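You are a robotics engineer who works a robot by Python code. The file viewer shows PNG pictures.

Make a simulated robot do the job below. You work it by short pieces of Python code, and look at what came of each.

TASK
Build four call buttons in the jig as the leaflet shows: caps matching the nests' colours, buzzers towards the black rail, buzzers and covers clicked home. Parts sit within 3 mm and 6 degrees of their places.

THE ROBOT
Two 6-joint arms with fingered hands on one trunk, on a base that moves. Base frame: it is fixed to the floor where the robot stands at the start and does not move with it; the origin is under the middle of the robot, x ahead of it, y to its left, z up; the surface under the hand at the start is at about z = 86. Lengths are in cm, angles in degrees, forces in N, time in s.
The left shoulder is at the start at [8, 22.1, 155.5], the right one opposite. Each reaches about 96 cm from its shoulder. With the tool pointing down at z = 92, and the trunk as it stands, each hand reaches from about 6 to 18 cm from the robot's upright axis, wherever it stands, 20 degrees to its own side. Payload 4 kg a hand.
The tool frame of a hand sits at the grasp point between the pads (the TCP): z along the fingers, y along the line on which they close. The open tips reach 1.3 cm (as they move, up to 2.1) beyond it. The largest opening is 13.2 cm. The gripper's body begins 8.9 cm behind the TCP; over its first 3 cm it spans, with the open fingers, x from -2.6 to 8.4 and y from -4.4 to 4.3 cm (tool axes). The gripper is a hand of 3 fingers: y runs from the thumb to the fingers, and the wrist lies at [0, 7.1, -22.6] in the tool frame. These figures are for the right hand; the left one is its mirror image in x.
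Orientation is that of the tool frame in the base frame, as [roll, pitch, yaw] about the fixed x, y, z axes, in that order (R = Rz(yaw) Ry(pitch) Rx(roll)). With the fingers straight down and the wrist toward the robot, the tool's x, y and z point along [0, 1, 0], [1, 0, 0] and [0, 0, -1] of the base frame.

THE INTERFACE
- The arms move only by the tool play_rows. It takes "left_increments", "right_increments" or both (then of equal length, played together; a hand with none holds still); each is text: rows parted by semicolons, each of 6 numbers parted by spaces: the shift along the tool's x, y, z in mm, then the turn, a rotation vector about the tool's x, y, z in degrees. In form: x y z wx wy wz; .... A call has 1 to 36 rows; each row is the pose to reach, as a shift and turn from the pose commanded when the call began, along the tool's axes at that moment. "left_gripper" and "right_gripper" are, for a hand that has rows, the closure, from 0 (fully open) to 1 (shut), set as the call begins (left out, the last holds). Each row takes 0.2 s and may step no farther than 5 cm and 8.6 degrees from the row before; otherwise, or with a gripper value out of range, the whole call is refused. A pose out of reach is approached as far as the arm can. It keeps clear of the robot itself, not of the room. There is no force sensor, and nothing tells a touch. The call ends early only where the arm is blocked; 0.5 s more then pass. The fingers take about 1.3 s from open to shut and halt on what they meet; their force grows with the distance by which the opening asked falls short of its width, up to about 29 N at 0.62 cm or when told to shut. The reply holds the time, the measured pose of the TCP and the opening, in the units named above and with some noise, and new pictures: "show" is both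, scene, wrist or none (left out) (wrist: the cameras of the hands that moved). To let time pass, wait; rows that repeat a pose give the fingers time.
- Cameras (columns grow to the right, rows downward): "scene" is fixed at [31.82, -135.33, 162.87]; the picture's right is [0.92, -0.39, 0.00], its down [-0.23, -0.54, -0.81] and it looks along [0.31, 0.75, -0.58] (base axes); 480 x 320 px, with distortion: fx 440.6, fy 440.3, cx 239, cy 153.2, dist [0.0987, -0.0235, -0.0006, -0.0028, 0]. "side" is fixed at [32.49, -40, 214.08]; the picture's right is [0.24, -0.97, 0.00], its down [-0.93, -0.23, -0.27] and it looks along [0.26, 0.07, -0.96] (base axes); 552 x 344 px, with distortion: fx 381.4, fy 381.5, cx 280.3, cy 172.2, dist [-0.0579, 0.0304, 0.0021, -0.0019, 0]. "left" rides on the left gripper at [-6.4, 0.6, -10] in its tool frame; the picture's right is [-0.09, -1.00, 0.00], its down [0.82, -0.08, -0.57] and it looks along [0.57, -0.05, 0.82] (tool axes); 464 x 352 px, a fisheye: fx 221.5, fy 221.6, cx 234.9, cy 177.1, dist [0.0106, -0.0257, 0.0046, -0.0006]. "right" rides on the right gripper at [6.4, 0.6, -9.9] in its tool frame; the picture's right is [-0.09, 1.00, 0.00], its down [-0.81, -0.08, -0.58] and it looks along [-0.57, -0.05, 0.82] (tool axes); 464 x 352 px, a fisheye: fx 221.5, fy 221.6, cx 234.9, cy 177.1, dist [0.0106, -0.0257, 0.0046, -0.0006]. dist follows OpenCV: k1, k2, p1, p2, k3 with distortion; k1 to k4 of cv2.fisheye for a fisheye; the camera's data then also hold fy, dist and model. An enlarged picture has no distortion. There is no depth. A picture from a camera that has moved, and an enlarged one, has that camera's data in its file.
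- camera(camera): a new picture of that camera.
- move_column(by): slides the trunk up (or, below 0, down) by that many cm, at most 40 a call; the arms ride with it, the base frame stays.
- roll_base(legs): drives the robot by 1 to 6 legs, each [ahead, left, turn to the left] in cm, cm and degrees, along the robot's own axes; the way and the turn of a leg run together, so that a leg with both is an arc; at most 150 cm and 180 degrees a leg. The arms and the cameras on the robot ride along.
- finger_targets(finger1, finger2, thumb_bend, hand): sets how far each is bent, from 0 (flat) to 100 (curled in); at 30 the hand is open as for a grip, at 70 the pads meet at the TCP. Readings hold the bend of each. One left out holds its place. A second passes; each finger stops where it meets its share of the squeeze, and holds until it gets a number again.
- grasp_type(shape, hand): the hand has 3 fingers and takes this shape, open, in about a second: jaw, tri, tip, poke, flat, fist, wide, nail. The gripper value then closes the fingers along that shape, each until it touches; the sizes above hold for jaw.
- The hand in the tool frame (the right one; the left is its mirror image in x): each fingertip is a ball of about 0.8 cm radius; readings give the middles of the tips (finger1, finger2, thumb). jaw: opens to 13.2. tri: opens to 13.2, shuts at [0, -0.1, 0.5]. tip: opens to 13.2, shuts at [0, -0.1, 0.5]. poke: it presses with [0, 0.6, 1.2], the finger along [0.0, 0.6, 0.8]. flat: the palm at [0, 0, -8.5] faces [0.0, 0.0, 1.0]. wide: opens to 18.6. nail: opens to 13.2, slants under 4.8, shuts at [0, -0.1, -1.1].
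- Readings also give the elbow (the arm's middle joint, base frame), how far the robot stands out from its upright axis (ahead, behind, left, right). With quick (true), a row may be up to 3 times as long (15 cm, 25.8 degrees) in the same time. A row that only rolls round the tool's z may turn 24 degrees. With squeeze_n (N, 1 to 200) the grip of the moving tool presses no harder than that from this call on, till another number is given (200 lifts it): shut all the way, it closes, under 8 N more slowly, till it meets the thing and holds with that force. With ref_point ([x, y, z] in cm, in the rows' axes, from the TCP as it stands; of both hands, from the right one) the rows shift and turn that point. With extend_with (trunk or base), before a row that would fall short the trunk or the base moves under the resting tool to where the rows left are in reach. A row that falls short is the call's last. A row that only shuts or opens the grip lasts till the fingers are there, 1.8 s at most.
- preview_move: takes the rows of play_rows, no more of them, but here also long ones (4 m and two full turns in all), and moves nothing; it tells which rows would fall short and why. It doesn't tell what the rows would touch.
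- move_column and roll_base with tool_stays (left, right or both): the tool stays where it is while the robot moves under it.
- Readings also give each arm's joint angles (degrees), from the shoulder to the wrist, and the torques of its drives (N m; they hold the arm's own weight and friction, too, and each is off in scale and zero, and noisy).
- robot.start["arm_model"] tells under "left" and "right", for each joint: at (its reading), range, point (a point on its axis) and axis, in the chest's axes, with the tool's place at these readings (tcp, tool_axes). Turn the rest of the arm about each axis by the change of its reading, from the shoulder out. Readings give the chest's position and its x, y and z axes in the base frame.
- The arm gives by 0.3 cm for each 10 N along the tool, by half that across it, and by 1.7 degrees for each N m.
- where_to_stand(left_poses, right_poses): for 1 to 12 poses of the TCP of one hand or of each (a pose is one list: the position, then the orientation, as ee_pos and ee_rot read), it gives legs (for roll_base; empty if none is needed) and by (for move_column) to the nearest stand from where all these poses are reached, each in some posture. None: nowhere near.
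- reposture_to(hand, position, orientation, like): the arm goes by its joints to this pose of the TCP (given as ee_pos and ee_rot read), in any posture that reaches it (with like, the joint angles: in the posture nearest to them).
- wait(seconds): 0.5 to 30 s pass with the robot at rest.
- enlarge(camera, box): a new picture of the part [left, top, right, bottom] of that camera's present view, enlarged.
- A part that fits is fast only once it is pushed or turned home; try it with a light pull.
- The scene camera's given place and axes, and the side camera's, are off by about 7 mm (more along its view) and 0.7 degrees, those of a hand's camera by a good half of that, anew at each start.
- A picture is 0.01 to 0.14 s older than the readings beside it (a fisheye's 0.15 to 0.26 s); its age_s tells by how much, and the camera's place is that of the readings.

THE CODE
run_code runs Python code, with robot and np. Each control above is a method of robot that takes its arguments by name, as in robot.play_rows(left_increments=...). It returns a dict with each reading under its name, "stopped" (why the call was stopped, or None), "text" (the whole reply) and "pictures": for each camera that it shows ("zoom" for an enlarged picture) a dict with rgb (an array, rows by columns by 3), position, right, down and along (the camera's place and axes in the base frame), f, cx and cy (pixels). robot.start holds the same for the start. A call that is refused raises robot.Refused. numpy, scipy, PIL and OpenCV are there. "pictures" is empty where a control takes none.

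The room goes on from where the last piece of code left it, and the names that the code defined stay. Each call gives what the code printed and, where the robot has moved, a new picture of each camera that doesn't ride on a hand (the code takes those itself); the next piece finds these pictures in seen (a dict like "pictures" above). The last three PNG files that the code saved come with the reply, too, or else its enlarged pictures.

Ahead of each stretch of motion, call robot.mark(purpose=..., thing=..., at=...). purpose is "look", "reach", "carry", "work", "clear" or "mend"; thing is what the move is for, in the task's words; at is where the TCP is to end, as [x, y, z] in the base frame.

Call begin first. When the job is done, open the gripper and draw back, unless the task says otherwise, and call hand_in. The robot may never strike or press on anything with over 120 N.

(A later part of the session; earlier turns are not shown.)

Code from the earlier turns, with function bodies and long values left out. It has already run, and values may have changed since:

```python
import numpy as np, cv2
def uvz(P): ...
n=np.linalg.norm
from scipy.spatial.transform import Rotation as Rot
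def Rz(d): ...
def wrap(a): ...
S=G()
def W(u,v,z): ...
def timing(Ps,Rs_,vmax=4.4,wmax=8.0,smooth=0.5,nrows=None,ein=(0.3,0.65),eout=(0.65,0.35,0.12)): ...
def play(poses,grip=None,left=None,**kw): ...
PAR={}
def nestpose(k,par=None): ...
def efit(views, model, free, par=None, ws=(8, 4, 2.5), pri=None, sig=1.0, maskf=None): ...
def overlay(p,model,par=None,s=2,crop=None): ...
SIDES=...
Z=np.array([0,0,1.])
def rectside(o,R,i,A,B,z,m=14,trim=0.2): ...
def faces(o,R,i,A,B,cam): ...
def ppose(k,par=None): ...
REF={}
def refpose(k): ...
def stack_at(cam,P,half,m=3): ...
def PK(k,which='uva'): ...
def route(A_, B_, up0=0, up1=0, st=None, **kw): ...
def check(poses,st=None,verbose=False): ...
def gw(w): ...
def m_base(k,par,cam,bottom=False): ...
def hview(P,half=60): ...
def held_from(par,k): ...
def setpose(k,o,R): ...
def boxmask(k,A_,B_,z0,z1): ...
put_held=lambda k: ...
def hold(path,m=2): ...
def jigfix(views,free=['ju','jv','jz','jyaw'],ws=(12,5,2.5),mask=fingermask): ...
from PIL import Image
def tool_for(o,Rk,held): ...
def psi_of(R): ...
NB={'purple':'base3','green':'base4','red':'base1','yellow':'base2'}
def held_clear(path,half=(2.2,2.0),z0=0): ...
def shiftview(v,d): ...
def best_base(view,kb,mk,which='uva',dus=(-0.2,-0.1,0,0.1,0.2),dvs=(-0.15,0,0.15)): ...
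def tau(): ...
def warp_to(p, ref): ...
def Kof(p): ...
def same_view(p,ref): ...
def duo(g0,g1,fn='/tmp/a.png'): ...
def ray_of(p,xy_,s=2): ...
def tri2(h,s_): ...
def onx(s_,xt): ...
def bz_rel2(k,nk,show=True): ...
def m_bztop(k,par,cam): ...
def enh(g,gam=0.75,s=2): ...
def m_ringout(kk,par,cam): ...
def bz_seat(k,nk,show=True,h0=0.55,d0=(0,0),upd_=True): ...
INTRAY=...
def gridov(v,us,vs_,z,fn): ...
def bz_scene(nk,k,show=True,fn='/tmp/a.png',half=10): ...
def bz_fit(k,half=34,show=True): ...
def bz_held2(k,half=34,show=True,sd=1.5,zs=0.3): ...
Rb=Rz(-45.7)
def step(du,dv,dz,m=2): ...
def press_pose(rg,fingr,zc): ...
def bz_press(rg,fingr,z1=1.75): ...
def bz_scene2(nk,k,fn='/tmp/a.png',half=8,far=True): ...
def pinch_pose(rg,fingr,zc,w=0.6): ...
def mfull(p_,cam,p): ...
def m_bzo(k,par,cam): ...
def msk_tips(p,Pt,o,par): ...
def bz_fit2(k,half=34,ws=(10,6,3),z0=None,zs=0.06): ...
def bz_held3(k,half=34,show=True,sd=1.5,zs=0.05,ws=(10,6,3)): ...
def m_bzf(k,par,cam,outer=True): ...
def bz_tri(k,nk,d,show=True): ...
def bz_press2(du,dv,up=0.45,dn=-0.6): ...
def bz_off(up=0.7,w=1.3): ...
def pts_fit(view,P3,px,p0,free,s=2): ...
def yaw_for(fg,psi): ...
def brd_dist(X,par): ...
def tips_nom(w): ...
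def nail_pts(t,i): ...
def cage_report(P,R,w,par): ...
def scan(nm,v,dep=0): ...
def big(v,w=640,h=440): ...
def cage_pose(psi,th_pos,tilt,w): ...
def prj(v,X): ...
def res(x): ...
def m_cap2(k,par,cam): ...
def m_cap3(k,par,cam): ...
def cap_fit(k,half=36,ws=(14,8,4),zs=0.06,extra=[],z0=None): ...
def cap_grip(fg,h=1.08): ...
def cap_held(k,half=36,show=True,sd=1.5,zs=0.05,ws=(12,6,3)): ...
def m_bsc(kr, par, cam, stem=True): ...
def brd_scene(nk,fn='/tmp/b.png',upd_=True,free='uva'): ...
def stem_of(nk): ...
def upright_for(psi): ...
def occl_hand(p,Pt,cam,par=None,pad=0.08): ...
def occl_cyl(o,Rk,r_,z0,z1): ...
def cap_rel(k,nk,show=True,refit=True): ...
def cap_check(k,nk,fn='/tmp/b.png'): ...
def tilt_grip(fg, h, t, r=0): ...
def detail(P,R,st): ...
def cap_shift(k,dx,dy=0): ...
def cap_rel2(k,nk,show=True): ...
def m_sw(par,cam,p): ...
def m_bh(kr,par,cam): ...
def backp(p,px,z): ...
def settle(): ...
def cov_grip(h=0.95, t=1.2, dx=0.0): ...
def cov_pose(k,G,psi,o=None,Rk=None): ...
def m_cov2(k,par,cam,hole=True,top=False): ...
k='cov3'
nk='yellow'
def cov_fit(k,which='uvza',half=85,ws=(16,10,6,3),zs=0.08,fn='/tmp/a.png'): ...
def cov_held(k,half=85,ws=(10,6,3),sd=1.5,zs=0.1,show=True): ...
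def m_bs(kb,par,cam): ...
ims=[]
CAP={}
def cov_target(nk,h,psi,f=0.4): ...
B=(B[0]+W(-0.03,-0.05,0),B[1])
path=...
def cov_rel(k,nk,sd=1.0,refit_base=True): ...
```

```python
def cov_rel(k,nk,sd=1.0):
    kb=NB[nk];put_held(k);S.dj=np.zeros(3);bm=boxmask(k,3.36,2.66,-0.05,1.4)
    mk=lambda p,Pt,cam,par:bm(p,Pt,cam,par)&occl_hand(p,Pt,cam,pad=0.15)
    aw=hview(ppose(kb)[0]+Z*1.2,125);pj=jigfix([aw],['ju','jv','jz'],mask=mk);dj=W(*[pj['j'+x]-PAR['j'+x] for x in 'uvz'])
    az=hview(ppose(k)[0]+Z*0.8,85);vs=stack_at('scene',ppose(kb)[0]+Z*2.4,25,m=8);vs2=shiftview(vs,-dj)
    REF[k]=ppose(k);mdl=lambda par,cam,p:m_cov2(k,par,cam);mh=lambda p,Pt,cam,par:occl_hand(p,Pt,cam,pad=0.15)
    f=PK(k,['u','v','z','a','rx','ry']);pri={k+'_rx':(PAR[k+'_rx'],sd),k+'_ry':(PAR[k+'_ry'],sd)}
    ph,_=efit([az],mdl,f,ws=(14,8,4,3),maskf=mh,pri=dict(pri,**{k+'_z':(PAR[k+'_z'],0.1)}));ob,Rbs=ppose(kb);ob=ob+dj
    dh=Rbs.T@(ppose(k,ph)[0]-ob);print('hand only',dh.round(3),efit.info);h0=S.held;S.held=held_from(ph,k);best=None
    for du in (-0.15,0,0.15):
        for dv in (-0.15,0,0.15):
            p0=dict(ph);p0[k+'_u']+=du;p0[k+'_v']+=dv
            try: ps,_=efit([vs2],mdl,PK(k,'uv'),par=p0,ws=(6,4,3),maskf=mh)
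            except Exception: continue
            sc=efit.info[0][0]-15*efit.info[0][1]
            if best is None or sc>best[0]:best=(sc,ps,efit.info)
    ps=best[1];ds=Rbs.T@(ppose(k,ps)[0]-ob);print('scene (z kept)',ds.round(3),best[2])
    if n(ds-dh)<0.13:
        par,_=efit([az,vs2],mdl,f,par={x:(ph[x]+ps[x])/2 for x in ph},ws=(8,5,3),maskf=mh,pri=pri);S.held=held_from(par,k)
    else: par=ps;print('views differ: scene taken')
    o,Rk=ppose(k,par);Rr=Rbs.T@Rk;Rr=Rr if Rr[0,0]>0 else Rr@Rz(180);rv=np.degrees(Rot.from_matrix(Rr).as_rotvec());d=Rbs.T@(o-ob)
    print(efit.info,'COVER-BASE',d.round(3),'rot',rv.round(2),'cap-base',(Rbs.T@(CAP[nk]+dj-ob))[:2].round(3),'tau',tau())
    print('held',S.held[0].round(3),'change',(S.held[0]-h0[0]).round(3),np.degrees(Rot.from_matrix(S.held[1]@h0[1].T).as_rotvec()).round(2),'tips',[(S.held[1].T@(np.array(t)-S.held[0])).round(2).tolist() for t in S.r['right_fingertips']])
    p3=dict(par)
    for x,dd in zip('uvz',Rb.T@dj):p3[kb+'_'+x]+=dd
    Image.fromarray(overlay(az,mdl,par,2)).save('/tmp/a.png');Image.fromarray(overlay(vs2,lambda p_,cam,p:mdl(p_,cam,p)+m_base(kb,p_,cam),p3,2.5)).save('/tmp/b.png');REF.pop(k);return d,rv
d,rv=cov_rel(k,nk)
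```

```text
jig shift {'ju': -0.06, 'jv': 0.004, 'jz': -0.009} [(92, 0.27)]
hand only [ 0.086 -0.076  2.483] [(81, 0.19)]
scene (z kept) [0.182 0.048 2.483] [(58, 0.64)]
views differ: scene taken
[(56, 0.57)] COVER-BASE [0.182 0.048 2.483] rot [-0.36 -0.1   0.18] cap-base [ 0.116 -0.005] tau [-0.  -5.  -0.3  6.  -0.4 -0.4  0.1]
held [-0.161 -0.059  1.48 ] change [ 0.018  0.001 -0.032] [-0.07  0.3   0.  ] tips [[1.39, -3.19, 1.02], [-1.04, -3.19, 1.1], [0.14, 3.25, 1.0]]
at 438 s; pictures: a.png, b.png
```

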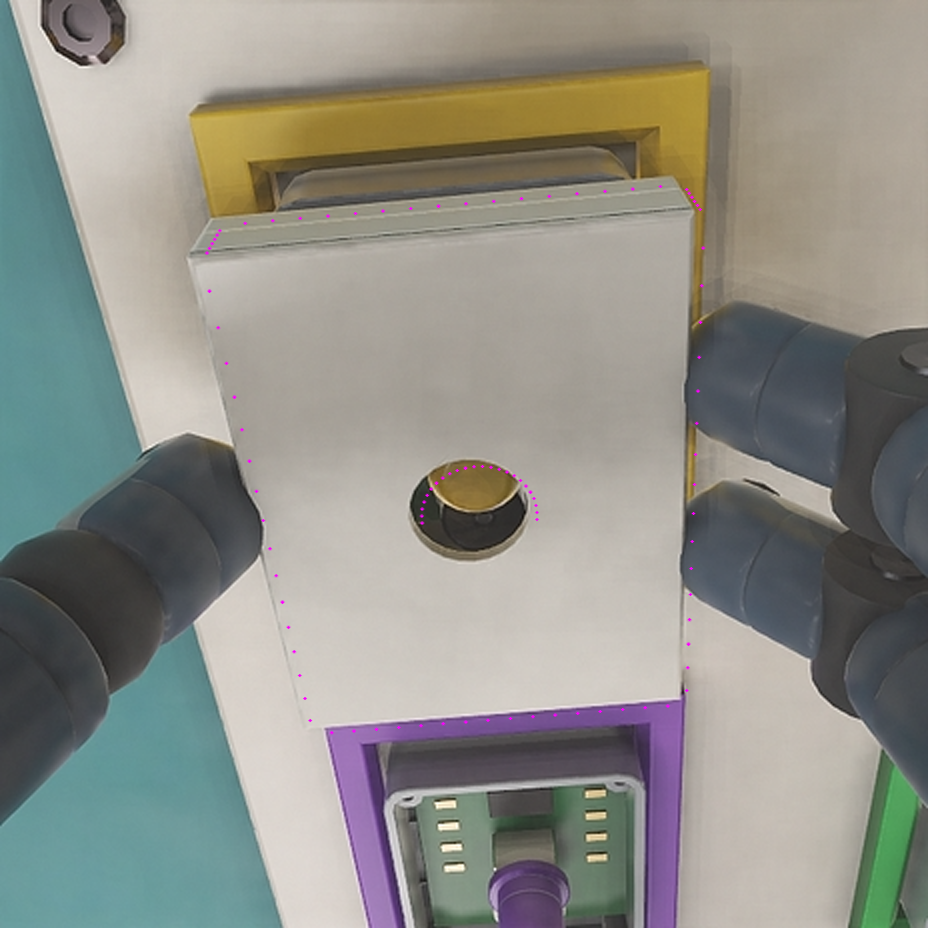

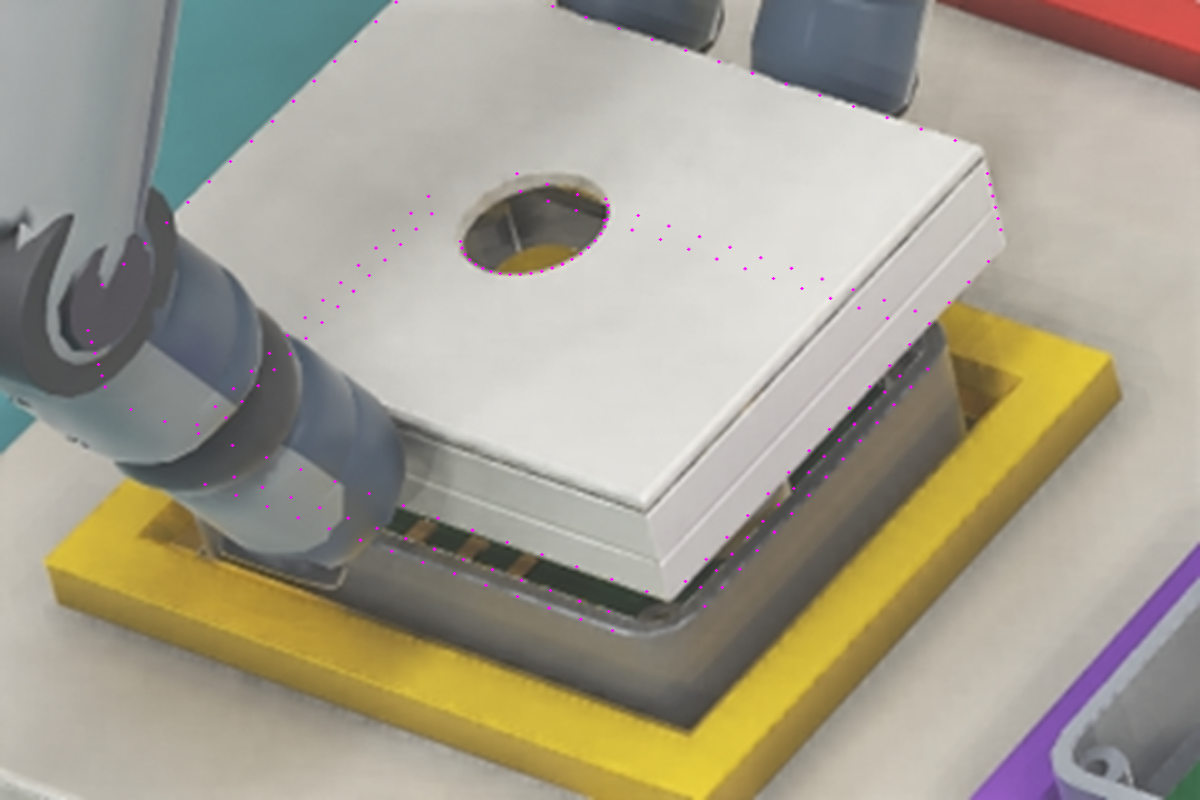

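```python
P,R=S.cmd['right'];play(hold([(P+W(-0.14,-0.08,-0.3),R),(P+W(-0.14,-0.08,-0.72),R)],3))
d,rv=cov_rel(k,nk)
```

```text
t 439.2 stop None uvz [ 58.51 -18.27  90.7 ] err [ 0.25 -0.11  0.07] [0.3 0.1 0.2] w 4.8 chest 158.3 q [-40.0, -42.9, 0.0, 113.5, -28.9, -96.7, -47.5]
jig shift {'ju': -0.097, 'jv': -0.083, 'jz': 0.012} [(131, 0.19)]
hand only [-0.027 -0.049  1.751] [(77, 0.13)]
scene (z kept) [ 0.042 -0.084  1.751] [(70, 0.43)]
[(75, 0.36), (61, 0.34)] COVER-BASE [-0.01  -0.048  1.703] rot [0.1  0.35 0.44] cap-base [ 0.116 -0.005] tau [ 0.5 -4.9 -0.4  6.1 -0.4 -0.4  0. ]
held [-0.172 -0.04   1.518] change [-0.011  0.019  0.038] [-0.47  0.29 -0.3 ] tips [[1.39, -3.18, 1.03], [-1.04, -3.18, 1.11], [0.18, 3.27, 1.06]]
at 439 s; pictures: scene, side, a.png, b.png
```

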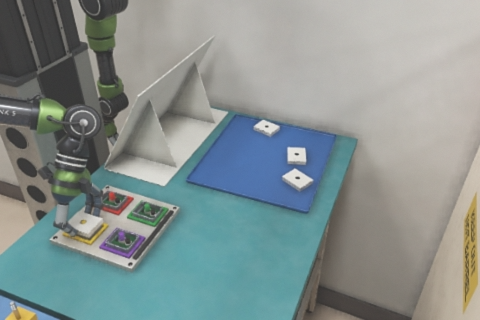

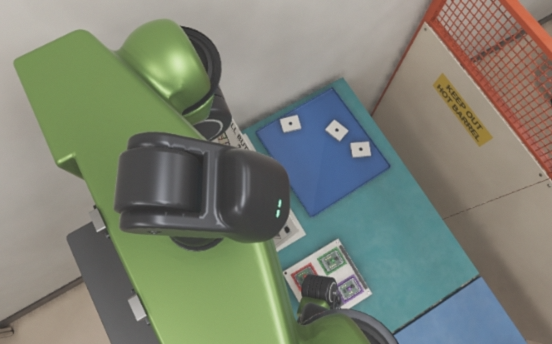

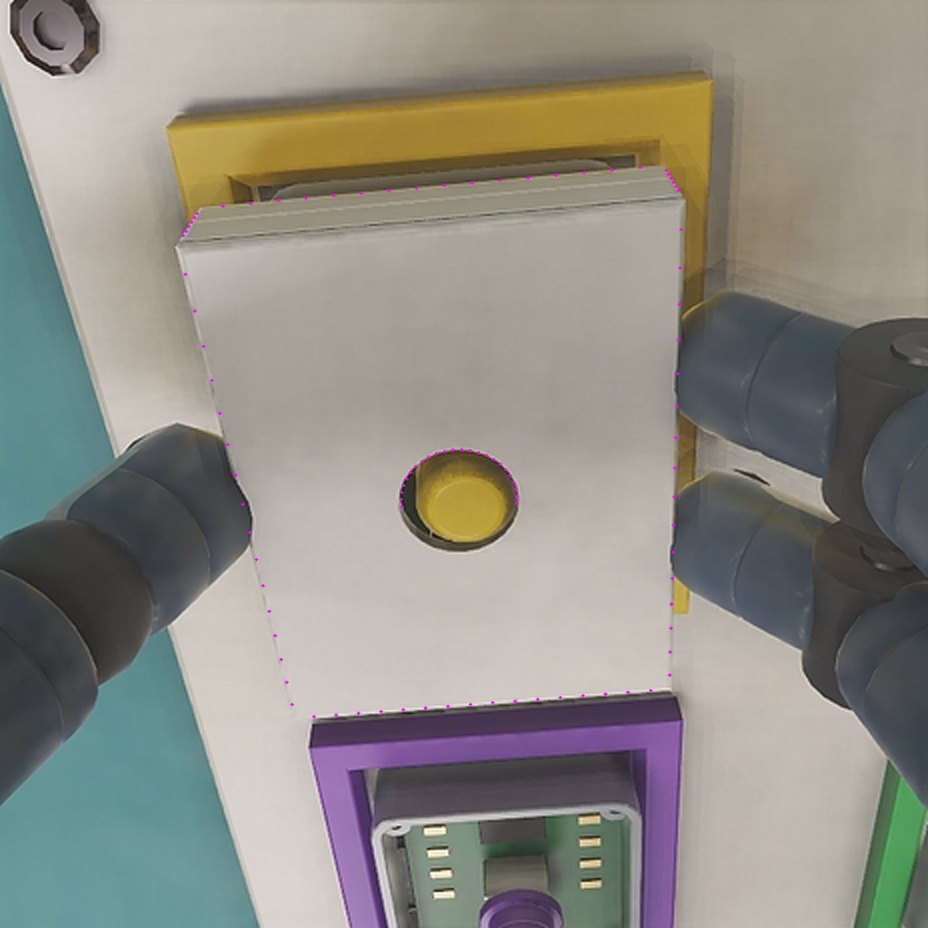

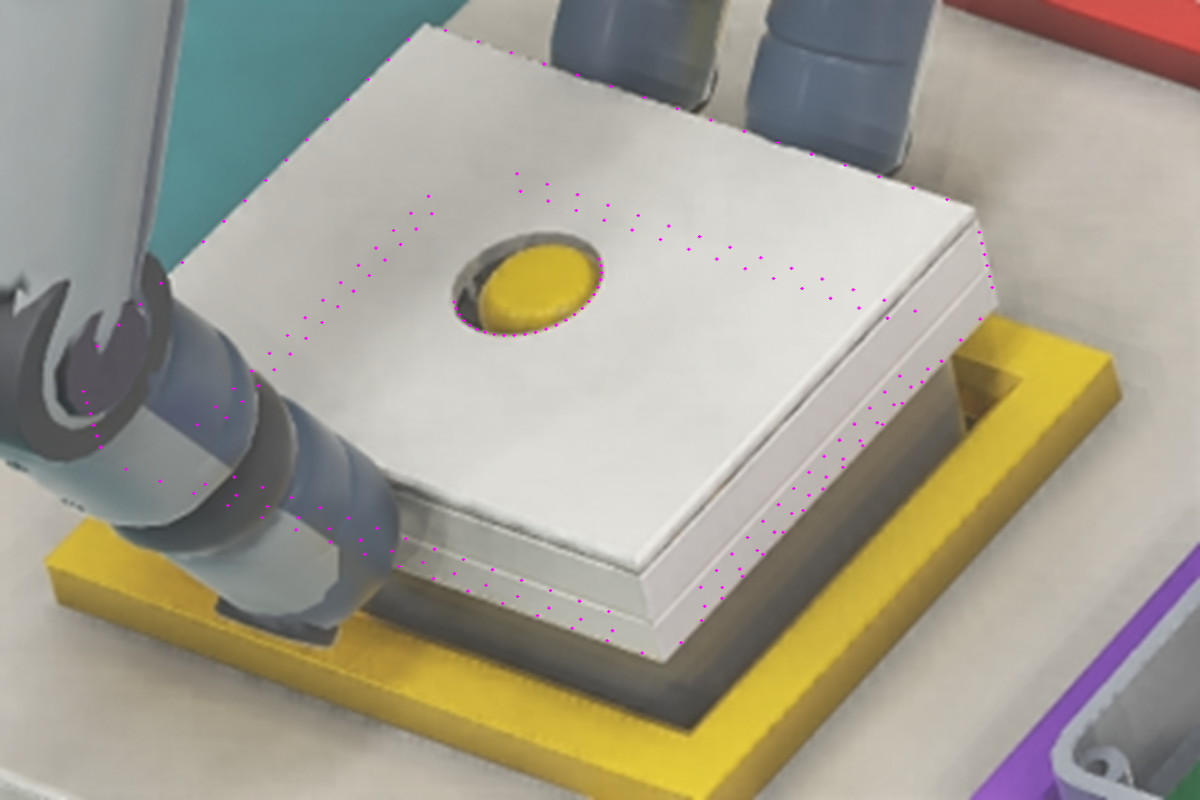

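```python
P,R=S.cmd['right'];play(hold([(P+W(0.05,0.04,-0.15),R),(P+W(0.05,0.04,-0.4),R),(P+W(0.05,0.04,-0.65),R)],3))
d,rv=cov_rel(k,nk,sd=2)
```

```text
t 440.5 stop None uvz [ 58.49 -18.15  89.94] err [ 0.26 -0.   -0.04] [ 0.2 -0.   0.2] w 4.78 chest 158.3 q [-40.3, -42.3, 0.0, 112.3, -28.7, -96.3, -46.8]
jig shift {'ju': -0.101, 'jv': -0.163, 'jz': -0.046} [(132, 0.12)]
hand only [0.025 0.067 1.177] [(84, 0.16)]
scene (z kept) [0.105 0.022 1.177] [(67, 0.46)]
[(73, 0.56), (65, 0.33)] COVER-BASE [0.046 0.06  1.125] rot [0.07 0.17 0.48] cap-base [ 0.116 -0.005] tau [ 0.4 -5.4 -0.3  6.  -0.5 -0.2  0. ]
held [-0.171 -0.052  1.506] change [ 0.001 -0.012 -0.012] [ 0.05 -0.04 -0.07] tips [[1.38, -3.2, 1.02], [-1.04, -3.19, 1.1], [0.18, 3.25, 1.05]]
at 441 s; pictures: scene, side, a.png, b.png
```

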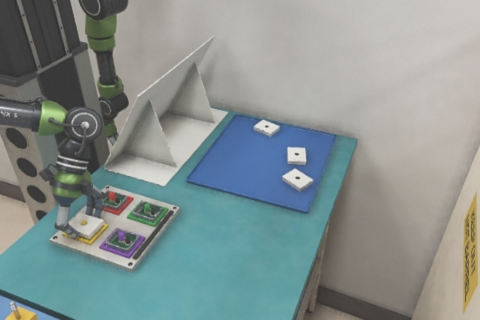

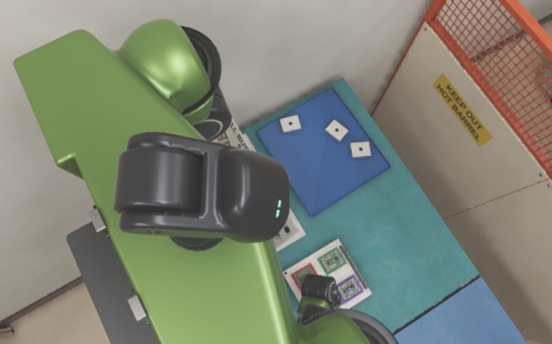

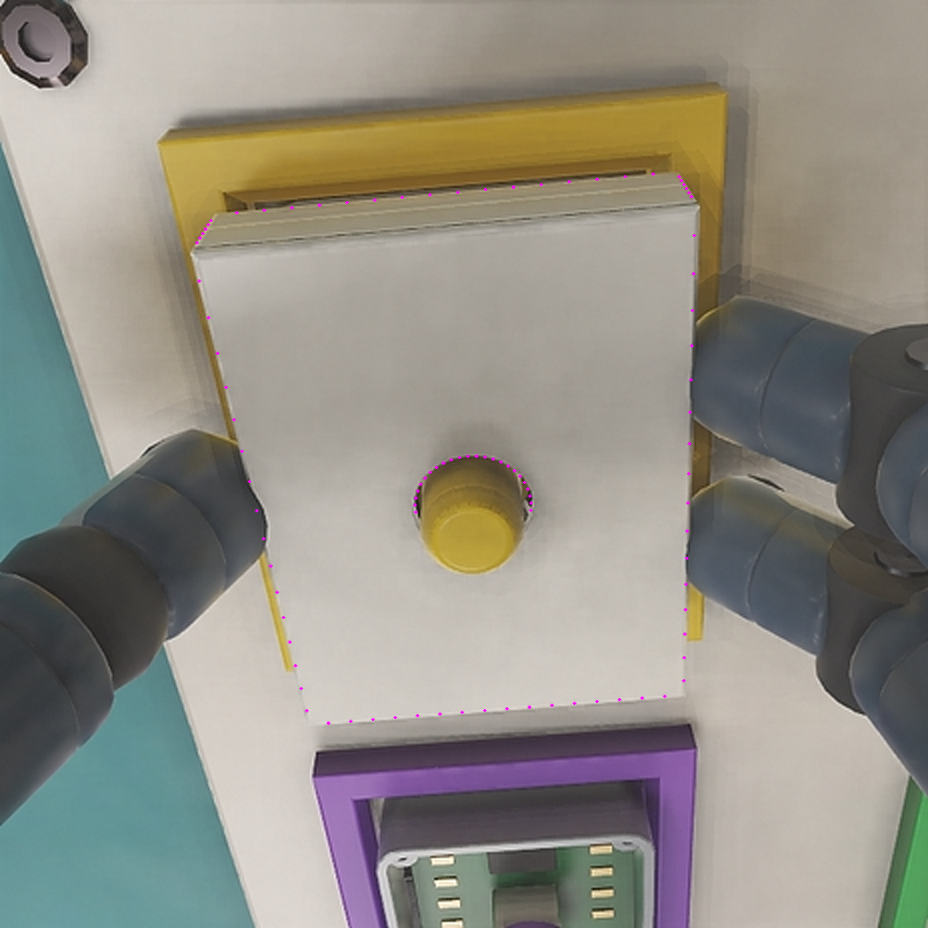

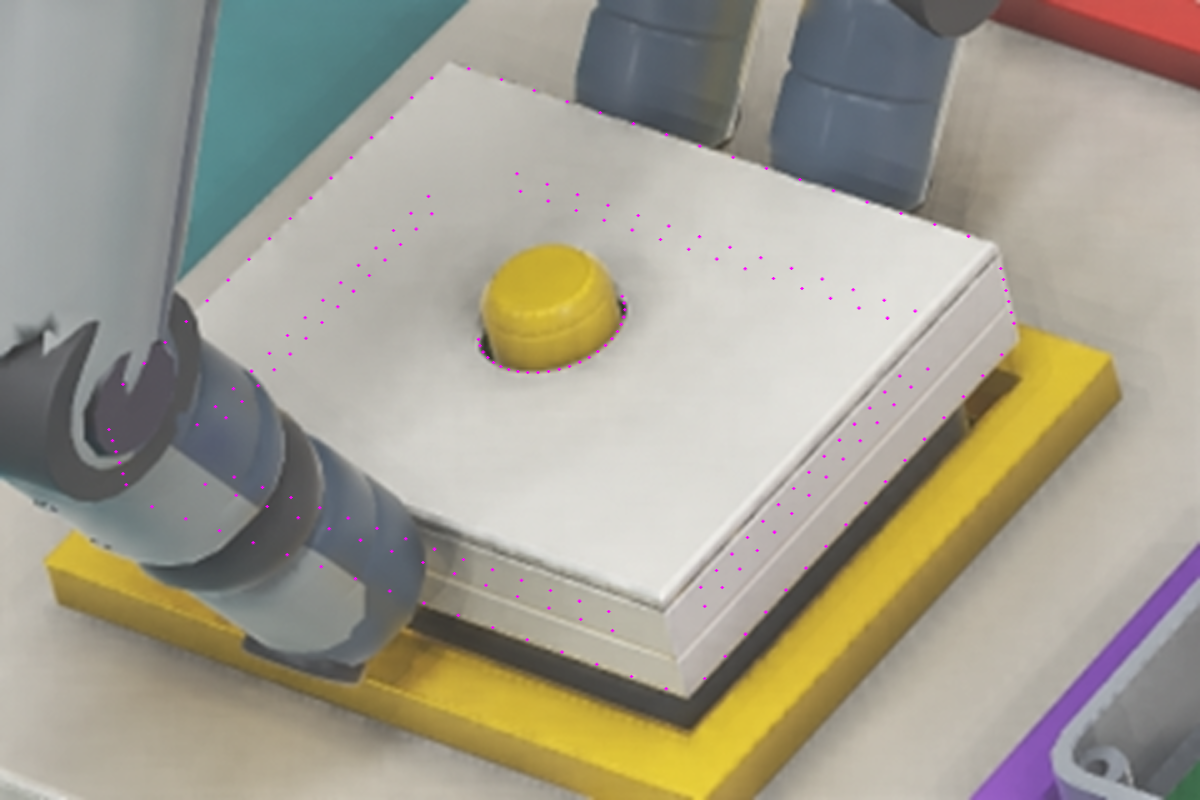

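```python
def cov_h(k,nk,fn='/tmp/b.png',free=('u','v','z'),z0=None):
    # scene only: the cover's place over its base, and how far the cap stands out
    kb=NB[nk];ob,Rbs=ppose(kb);S.dj=np.zeros(3);vs=stack_at('scene',ob+Z*1.9,23,m=10);mh=lambda p,Pt,cam,par:occl_hand(p,Pt,cam,pad=0.25)&oc(Pt,cam)
    oc=occl_cyl(np.r_[ob[:2],89.6],Rb,0.62,0.1,0.95);mdl=lambda par,cam,p:m_cov2(k,par,cam,hole=False);best=None
    for h in (0.9,1.05,1.2):
        setpose(k,ob+Z*h,Rbs);REF[k]=ppose(k);p0=dict(PAR)
        ps,_=efit([vs],mdl,PK(k,['u','v','z','a']),ws=(10,6,4,3),maskf=mh,pri={k+'_u':(p0[k+'_u'],0.05),k+'_v':(p0[k+'_v']+S.dv,0.002)})
        sc=efit.info[0][0]-15*efit.info[0][1]
        if best is None or sc>best[0]:best=(sc,ps,efit.info)
    ps=best[1];print('cover-base (v held)',(Rbs.T@(ppose(k,ps)[0]-ob)).round(3),best[2],'tau',tau());PAR.update(ps)
    Image.fromarray(overlay(vs,mdl,ps,2.5)).save(fn);REF.pop(k);return vs
S.dv=0.0
robot.mark(purpose='work',thing='cover',at=[float(x) for x in S.cmd['right'][0]-Z*0.8])
P,R=S.cmd['right'];play(hold([(P+W(0,-0.02,-0.15),R),(P+W(0,-0.03,-0.3),R)],3))
d,rv=cov_rel(k,nk,sd=2);V0=stack_at('scene',ppose(NB[nk])[0]+Z*1.9,23,m=10)
```

```text
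t 441.7 stop None uvz [ 58.65 -18.1   89.73] err [ 0.43 -0.06  0.05] [0.3 0.1 0.2] w 4.79 chest 158.3 q [-39.9, -42.2, 0.0, 111.9, -28.8, -95.9, -47.0]
jig shift {'ju': -0.099, 'jv': -0.141, 'jz': -0.141} [(140, 0.2)]
hand only [0.004 0.029 1.059] [(87, 0.28)]
scene (z kept) [ 0.086 -0.012  1.059] [(65, 0.31)]
[(71, 0.54), (63, 0.33)] COVER-BASE [0.032 0.034 1.001] rot [0.26 0.07 0.29] cap-base [ 0.116 -0.005] tau [ 0.2 -5.3 -0.2  5.3 -0.2 -0.1  0.1]
held [-0.162 -0.022  1.425] change [ 0.009  0.03  -0.081] [-0.24 -0.23  0.12] tips [[1.38, -3.17, 0.93], [-1.05, -3.17, 1.0], [0.16, 3.28, 0.98]]
at 442 s; pictures: scene, side, a.png, b.png
```

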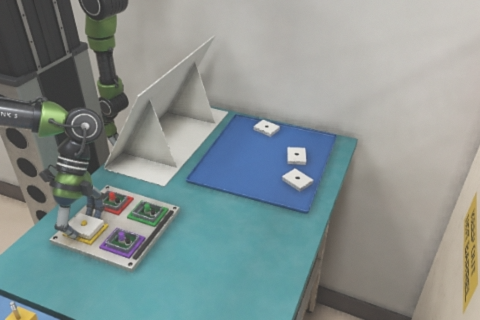

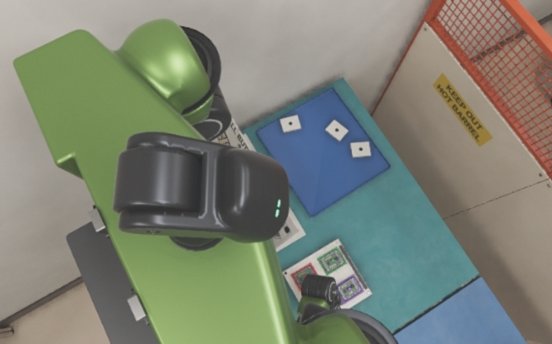

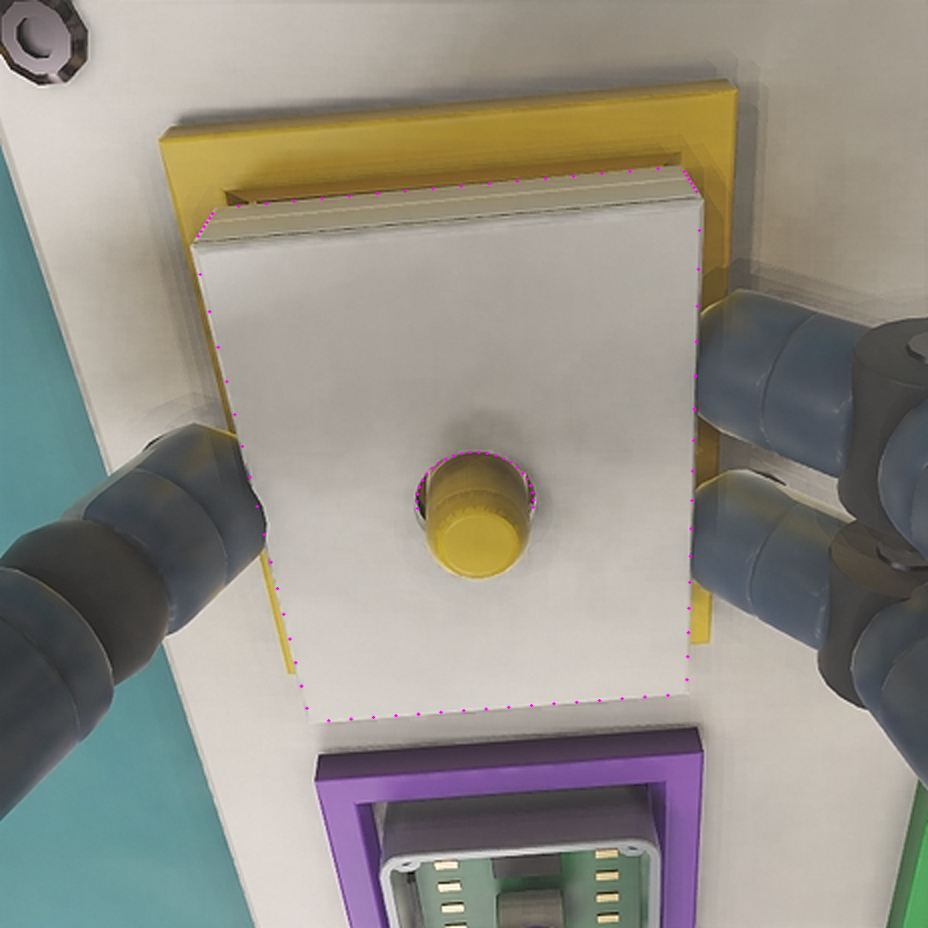

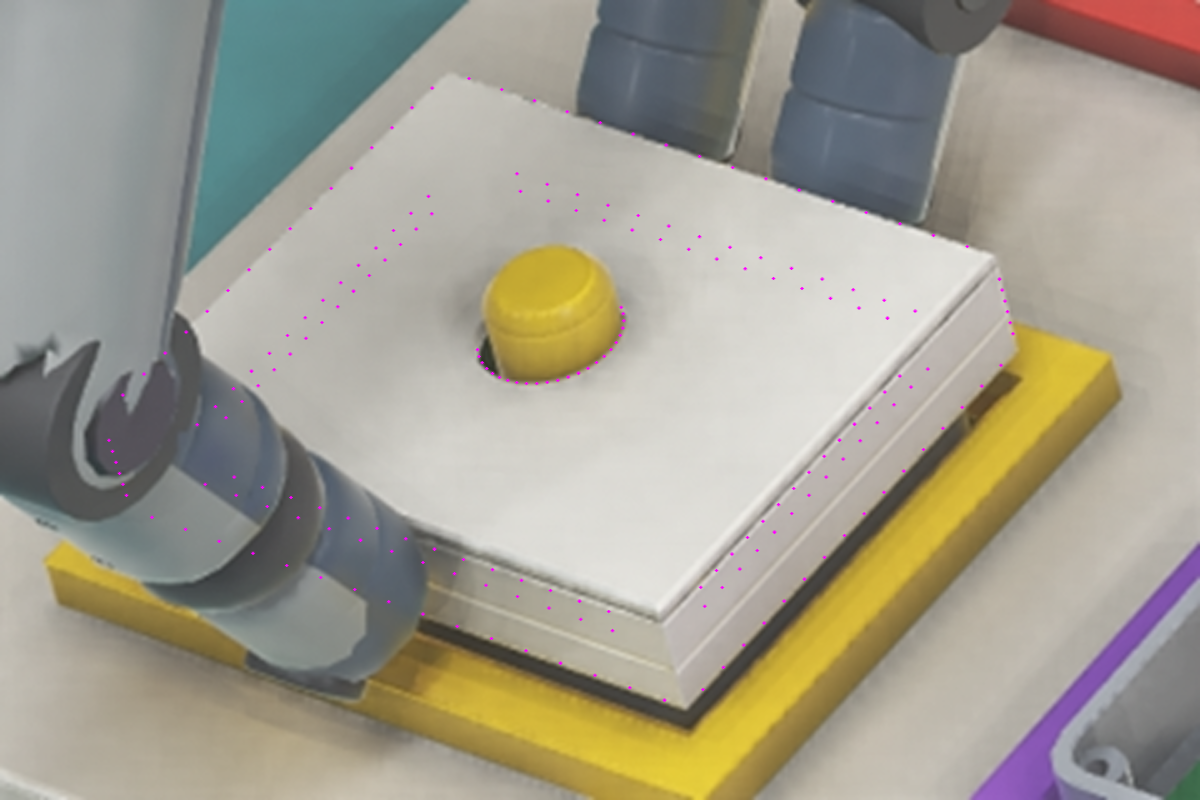

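```python
P,R=S.cmd['right'];P_rest=P.copy()
r=play(hold([(P,R),(P-Z*0.15,R),(P-Z*0.35,R),(P-Z*0.55,R)],2),grip=gw(4.0),squeeze_n=18);print(r['right_fingertips'],tau())
d,rv=cov_rel(k,nk,sd=2)
```

```text
t 443.6 stop None uvz [ 58.48 -18.1   89.68] err [0.31 0.07 0.55] [-0.2  0.1  0.2] w 4.73 chest 158.34 q [-40.7, -42.0, 0.0, 111.4, -28.7, -95.9, -46.0]
[[1.21, 3.02, 0.31], [-1.16, 3.02, 0.39], [-0.06, -3.21, 0.33]] [-0.1 -5.3 -0.3  2.2  0.6  0.4  0. ]
jig shift {'ju': -0.111, 'jv': -0.204, 'jz': -0.5} [(141, 0.17)]
hand only [0.027 0.044 1.034] [(80, 0.19)]
scene (z kept) [0.085 0.012 1.034] [(62, 0.47)]
[(69, 0.47), (65, 0.41)] COVER-BASE [0.045 0.051 0.997] rot [0.27 0.07 0.37] cap-base [ 0.116 -0.005] tau [-0.1 -5.3 -0.3  2.2  0.6  0.4  0. ]
held [-0.153 -0.06   1.238] change [ 0.009 -0.038 -0.187] [-0.19  0.4  -0.09] tips [[1.37, -3.06, 0.97], [-1.0, -3.07, 0.9], [0.09, 3.16, 0.86]]
at 444 s; pictures: scene, side, a.png, b.png
```

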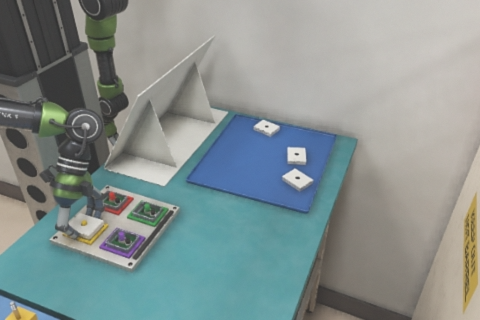

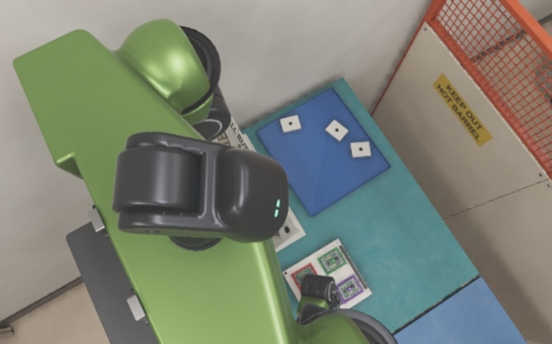

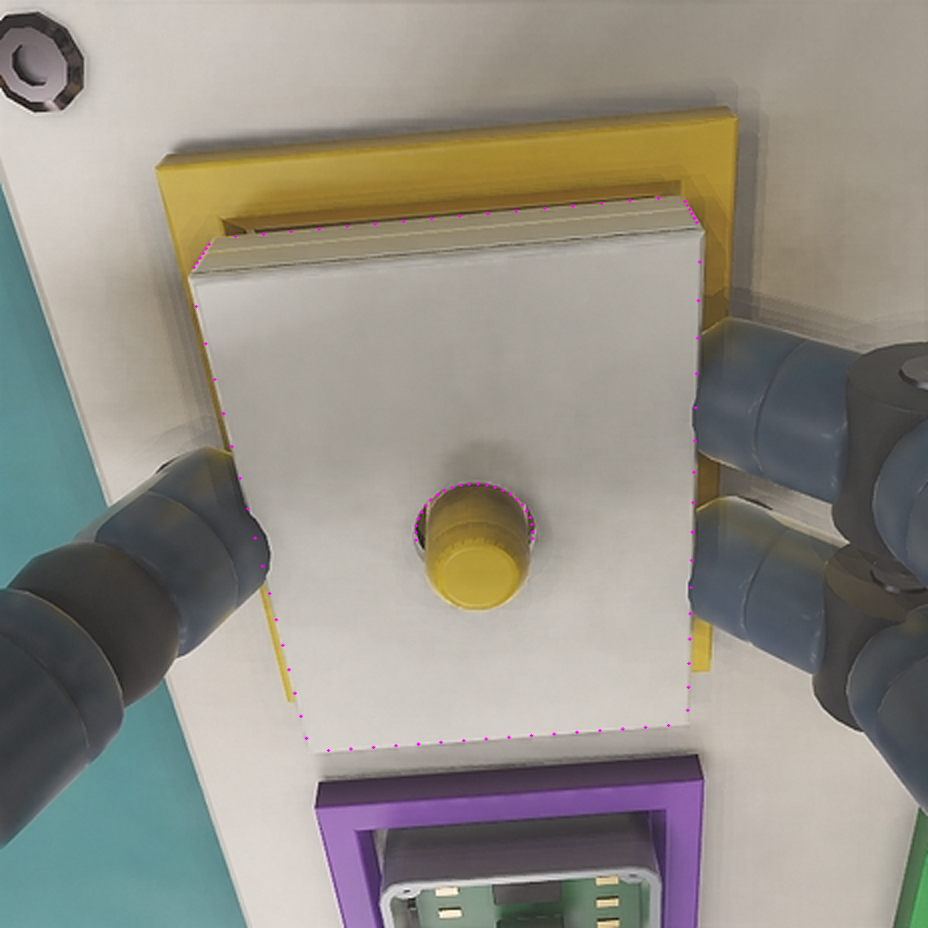

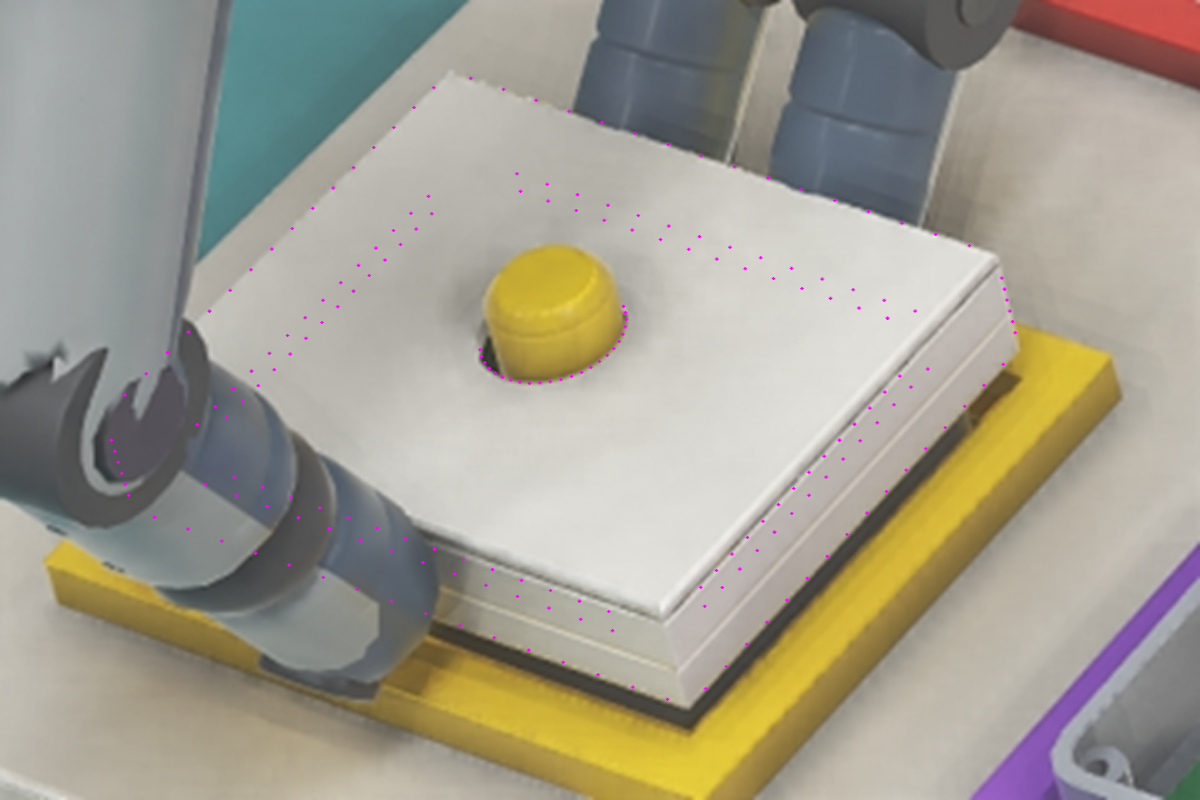

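```python
P,R=S.cmd['right']
r=play(hold([(P-Z*0.2,R),(P-Z*0.45,R),(P-Z*0.6,R)],2),grip=gw(3.8),squeeze_n=26);print(r['right_fingertips'],tau())
d,rv=cov_rel(k,nk,sd=2)
```

```text
t 444.6 stop None uvz [ 58.52 -18.11  89.52] err [0.33 0.03 0.99] [ 0.1 -0.   0.3] w 4.76 chest 158.31 q [-39.9, -41.8, 0.0, 110.8, -28.9, -95.1, -46.5]
[[1.21, 3.02, 0.31], [-1.16, 3.02, 0.39], [0.02, -3.09, 0.37]] [ 0.7 -3.8 -0.3  1.2  0.4  1.1  0.2]
jig shift {'ju': -0.138, 'jv': -0.199, 'jz': -0.838} [(147, 0.16)]
hand only [0.029 0.038 1.043] [(84, 0.26)]
scene (z kept) [0.092 0.01  1.043] [(68, 0.42)]
[(82, 0.46), (64, 0.38)] COVER-BASE [0.048 0.041 1.003] rot [0.23 0.13 0.32] cap-base [ 0.116 -0.005] tau [ 0.7 -3.8 -0.3  1.2  0.4  1.1  0.2]
held [-0.13  -0.063  0.97 ] change [ 0.023 -0.003 -0.268] [0.25 0.07 0.09] tips [[1.35, -3.06, 0.72], [-1.02, -3.07, 0.65], [0.14, 3.04, 0.54]]
at 445 s; pictures: scene, side, a.png, b.png
```

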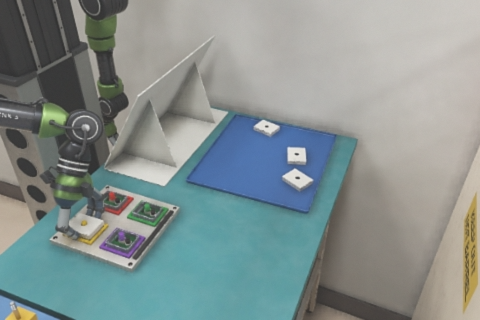

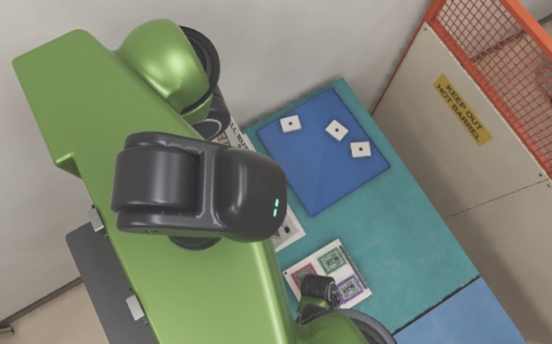

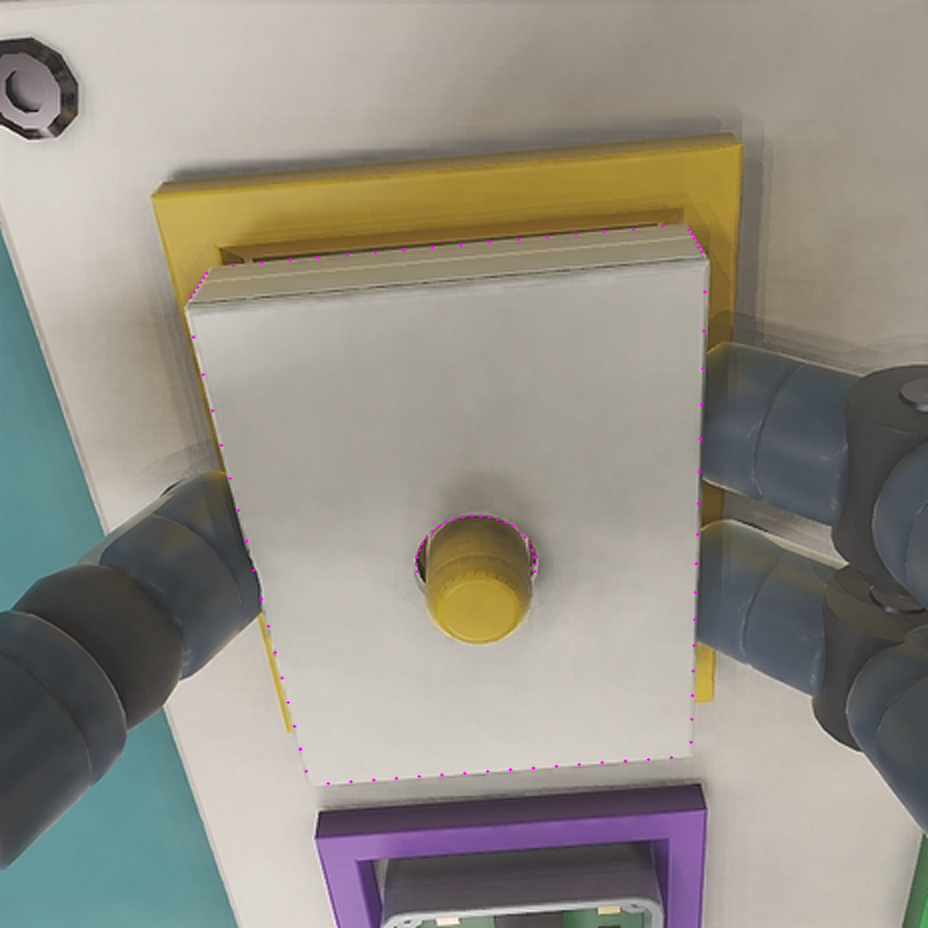

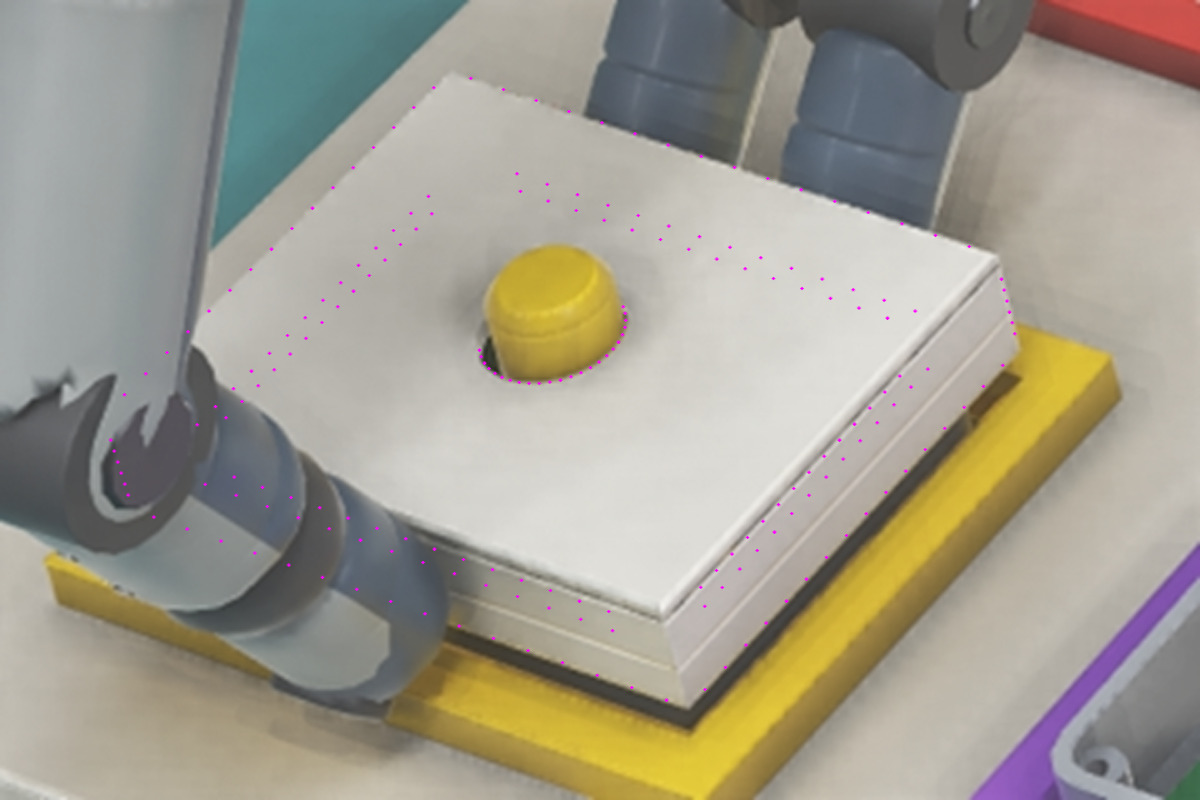

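```python
P,R=S.cmd['right']
r=play(hold([(P+Z*0.5,R),(P+Z*0.95,R),(P+Z*1.3,R)],3));print(r['right_fingertips'],tau())
d,rv=cov_rel(k,nk,sd=2)
```

```text
t 445.9 stop None uvz [ 58.68 -18.19  89.85] err [ 0.38 -0.14  0.02] [0.1 0.1 0.3] w 4.73 chest 158.3 q [-40.2, -42.2, 0.0, 112.0, -28.9, -96.1, -46.8]
[[1.21, 3.02, 0.31], [-1.19, 3.01, 0.51], [0.02, -3.09, 0.37]] [ 0.3 -4.4 -0.4  6.1 -0.6 -0.2  0.1]
jig shift {'ju': -0.158, 'jv': -0.166, 'jz': -0.03} [(123, 0.13)]
hand only [0.042 0.029 1.397] [(75, 0.16)]
scene (z kept) [0.095 0.002 1.397] [(66, 0.38)]
[(71, 0.38), (59, 0.36)] COVER-BASE [0.056 0.026 1.362] rot [-0.43  1.23  0.38] cap-base [ 0.116 -0.005] tau [ 0.3 -4.4 -0.4  6.1 -0.6 -0.2  0.1]
held [-0.121 -0.046  1.102] change [0.009 0.017 0.133] [ 0.55  0.95 -0.06] tips [[1.35, -3.04, 0.85], [-1.05, -3.04, 0.71], [0.15, 3.06, 0.64]]
at 446 s; pictures: scene, side, a.png, b.png
```

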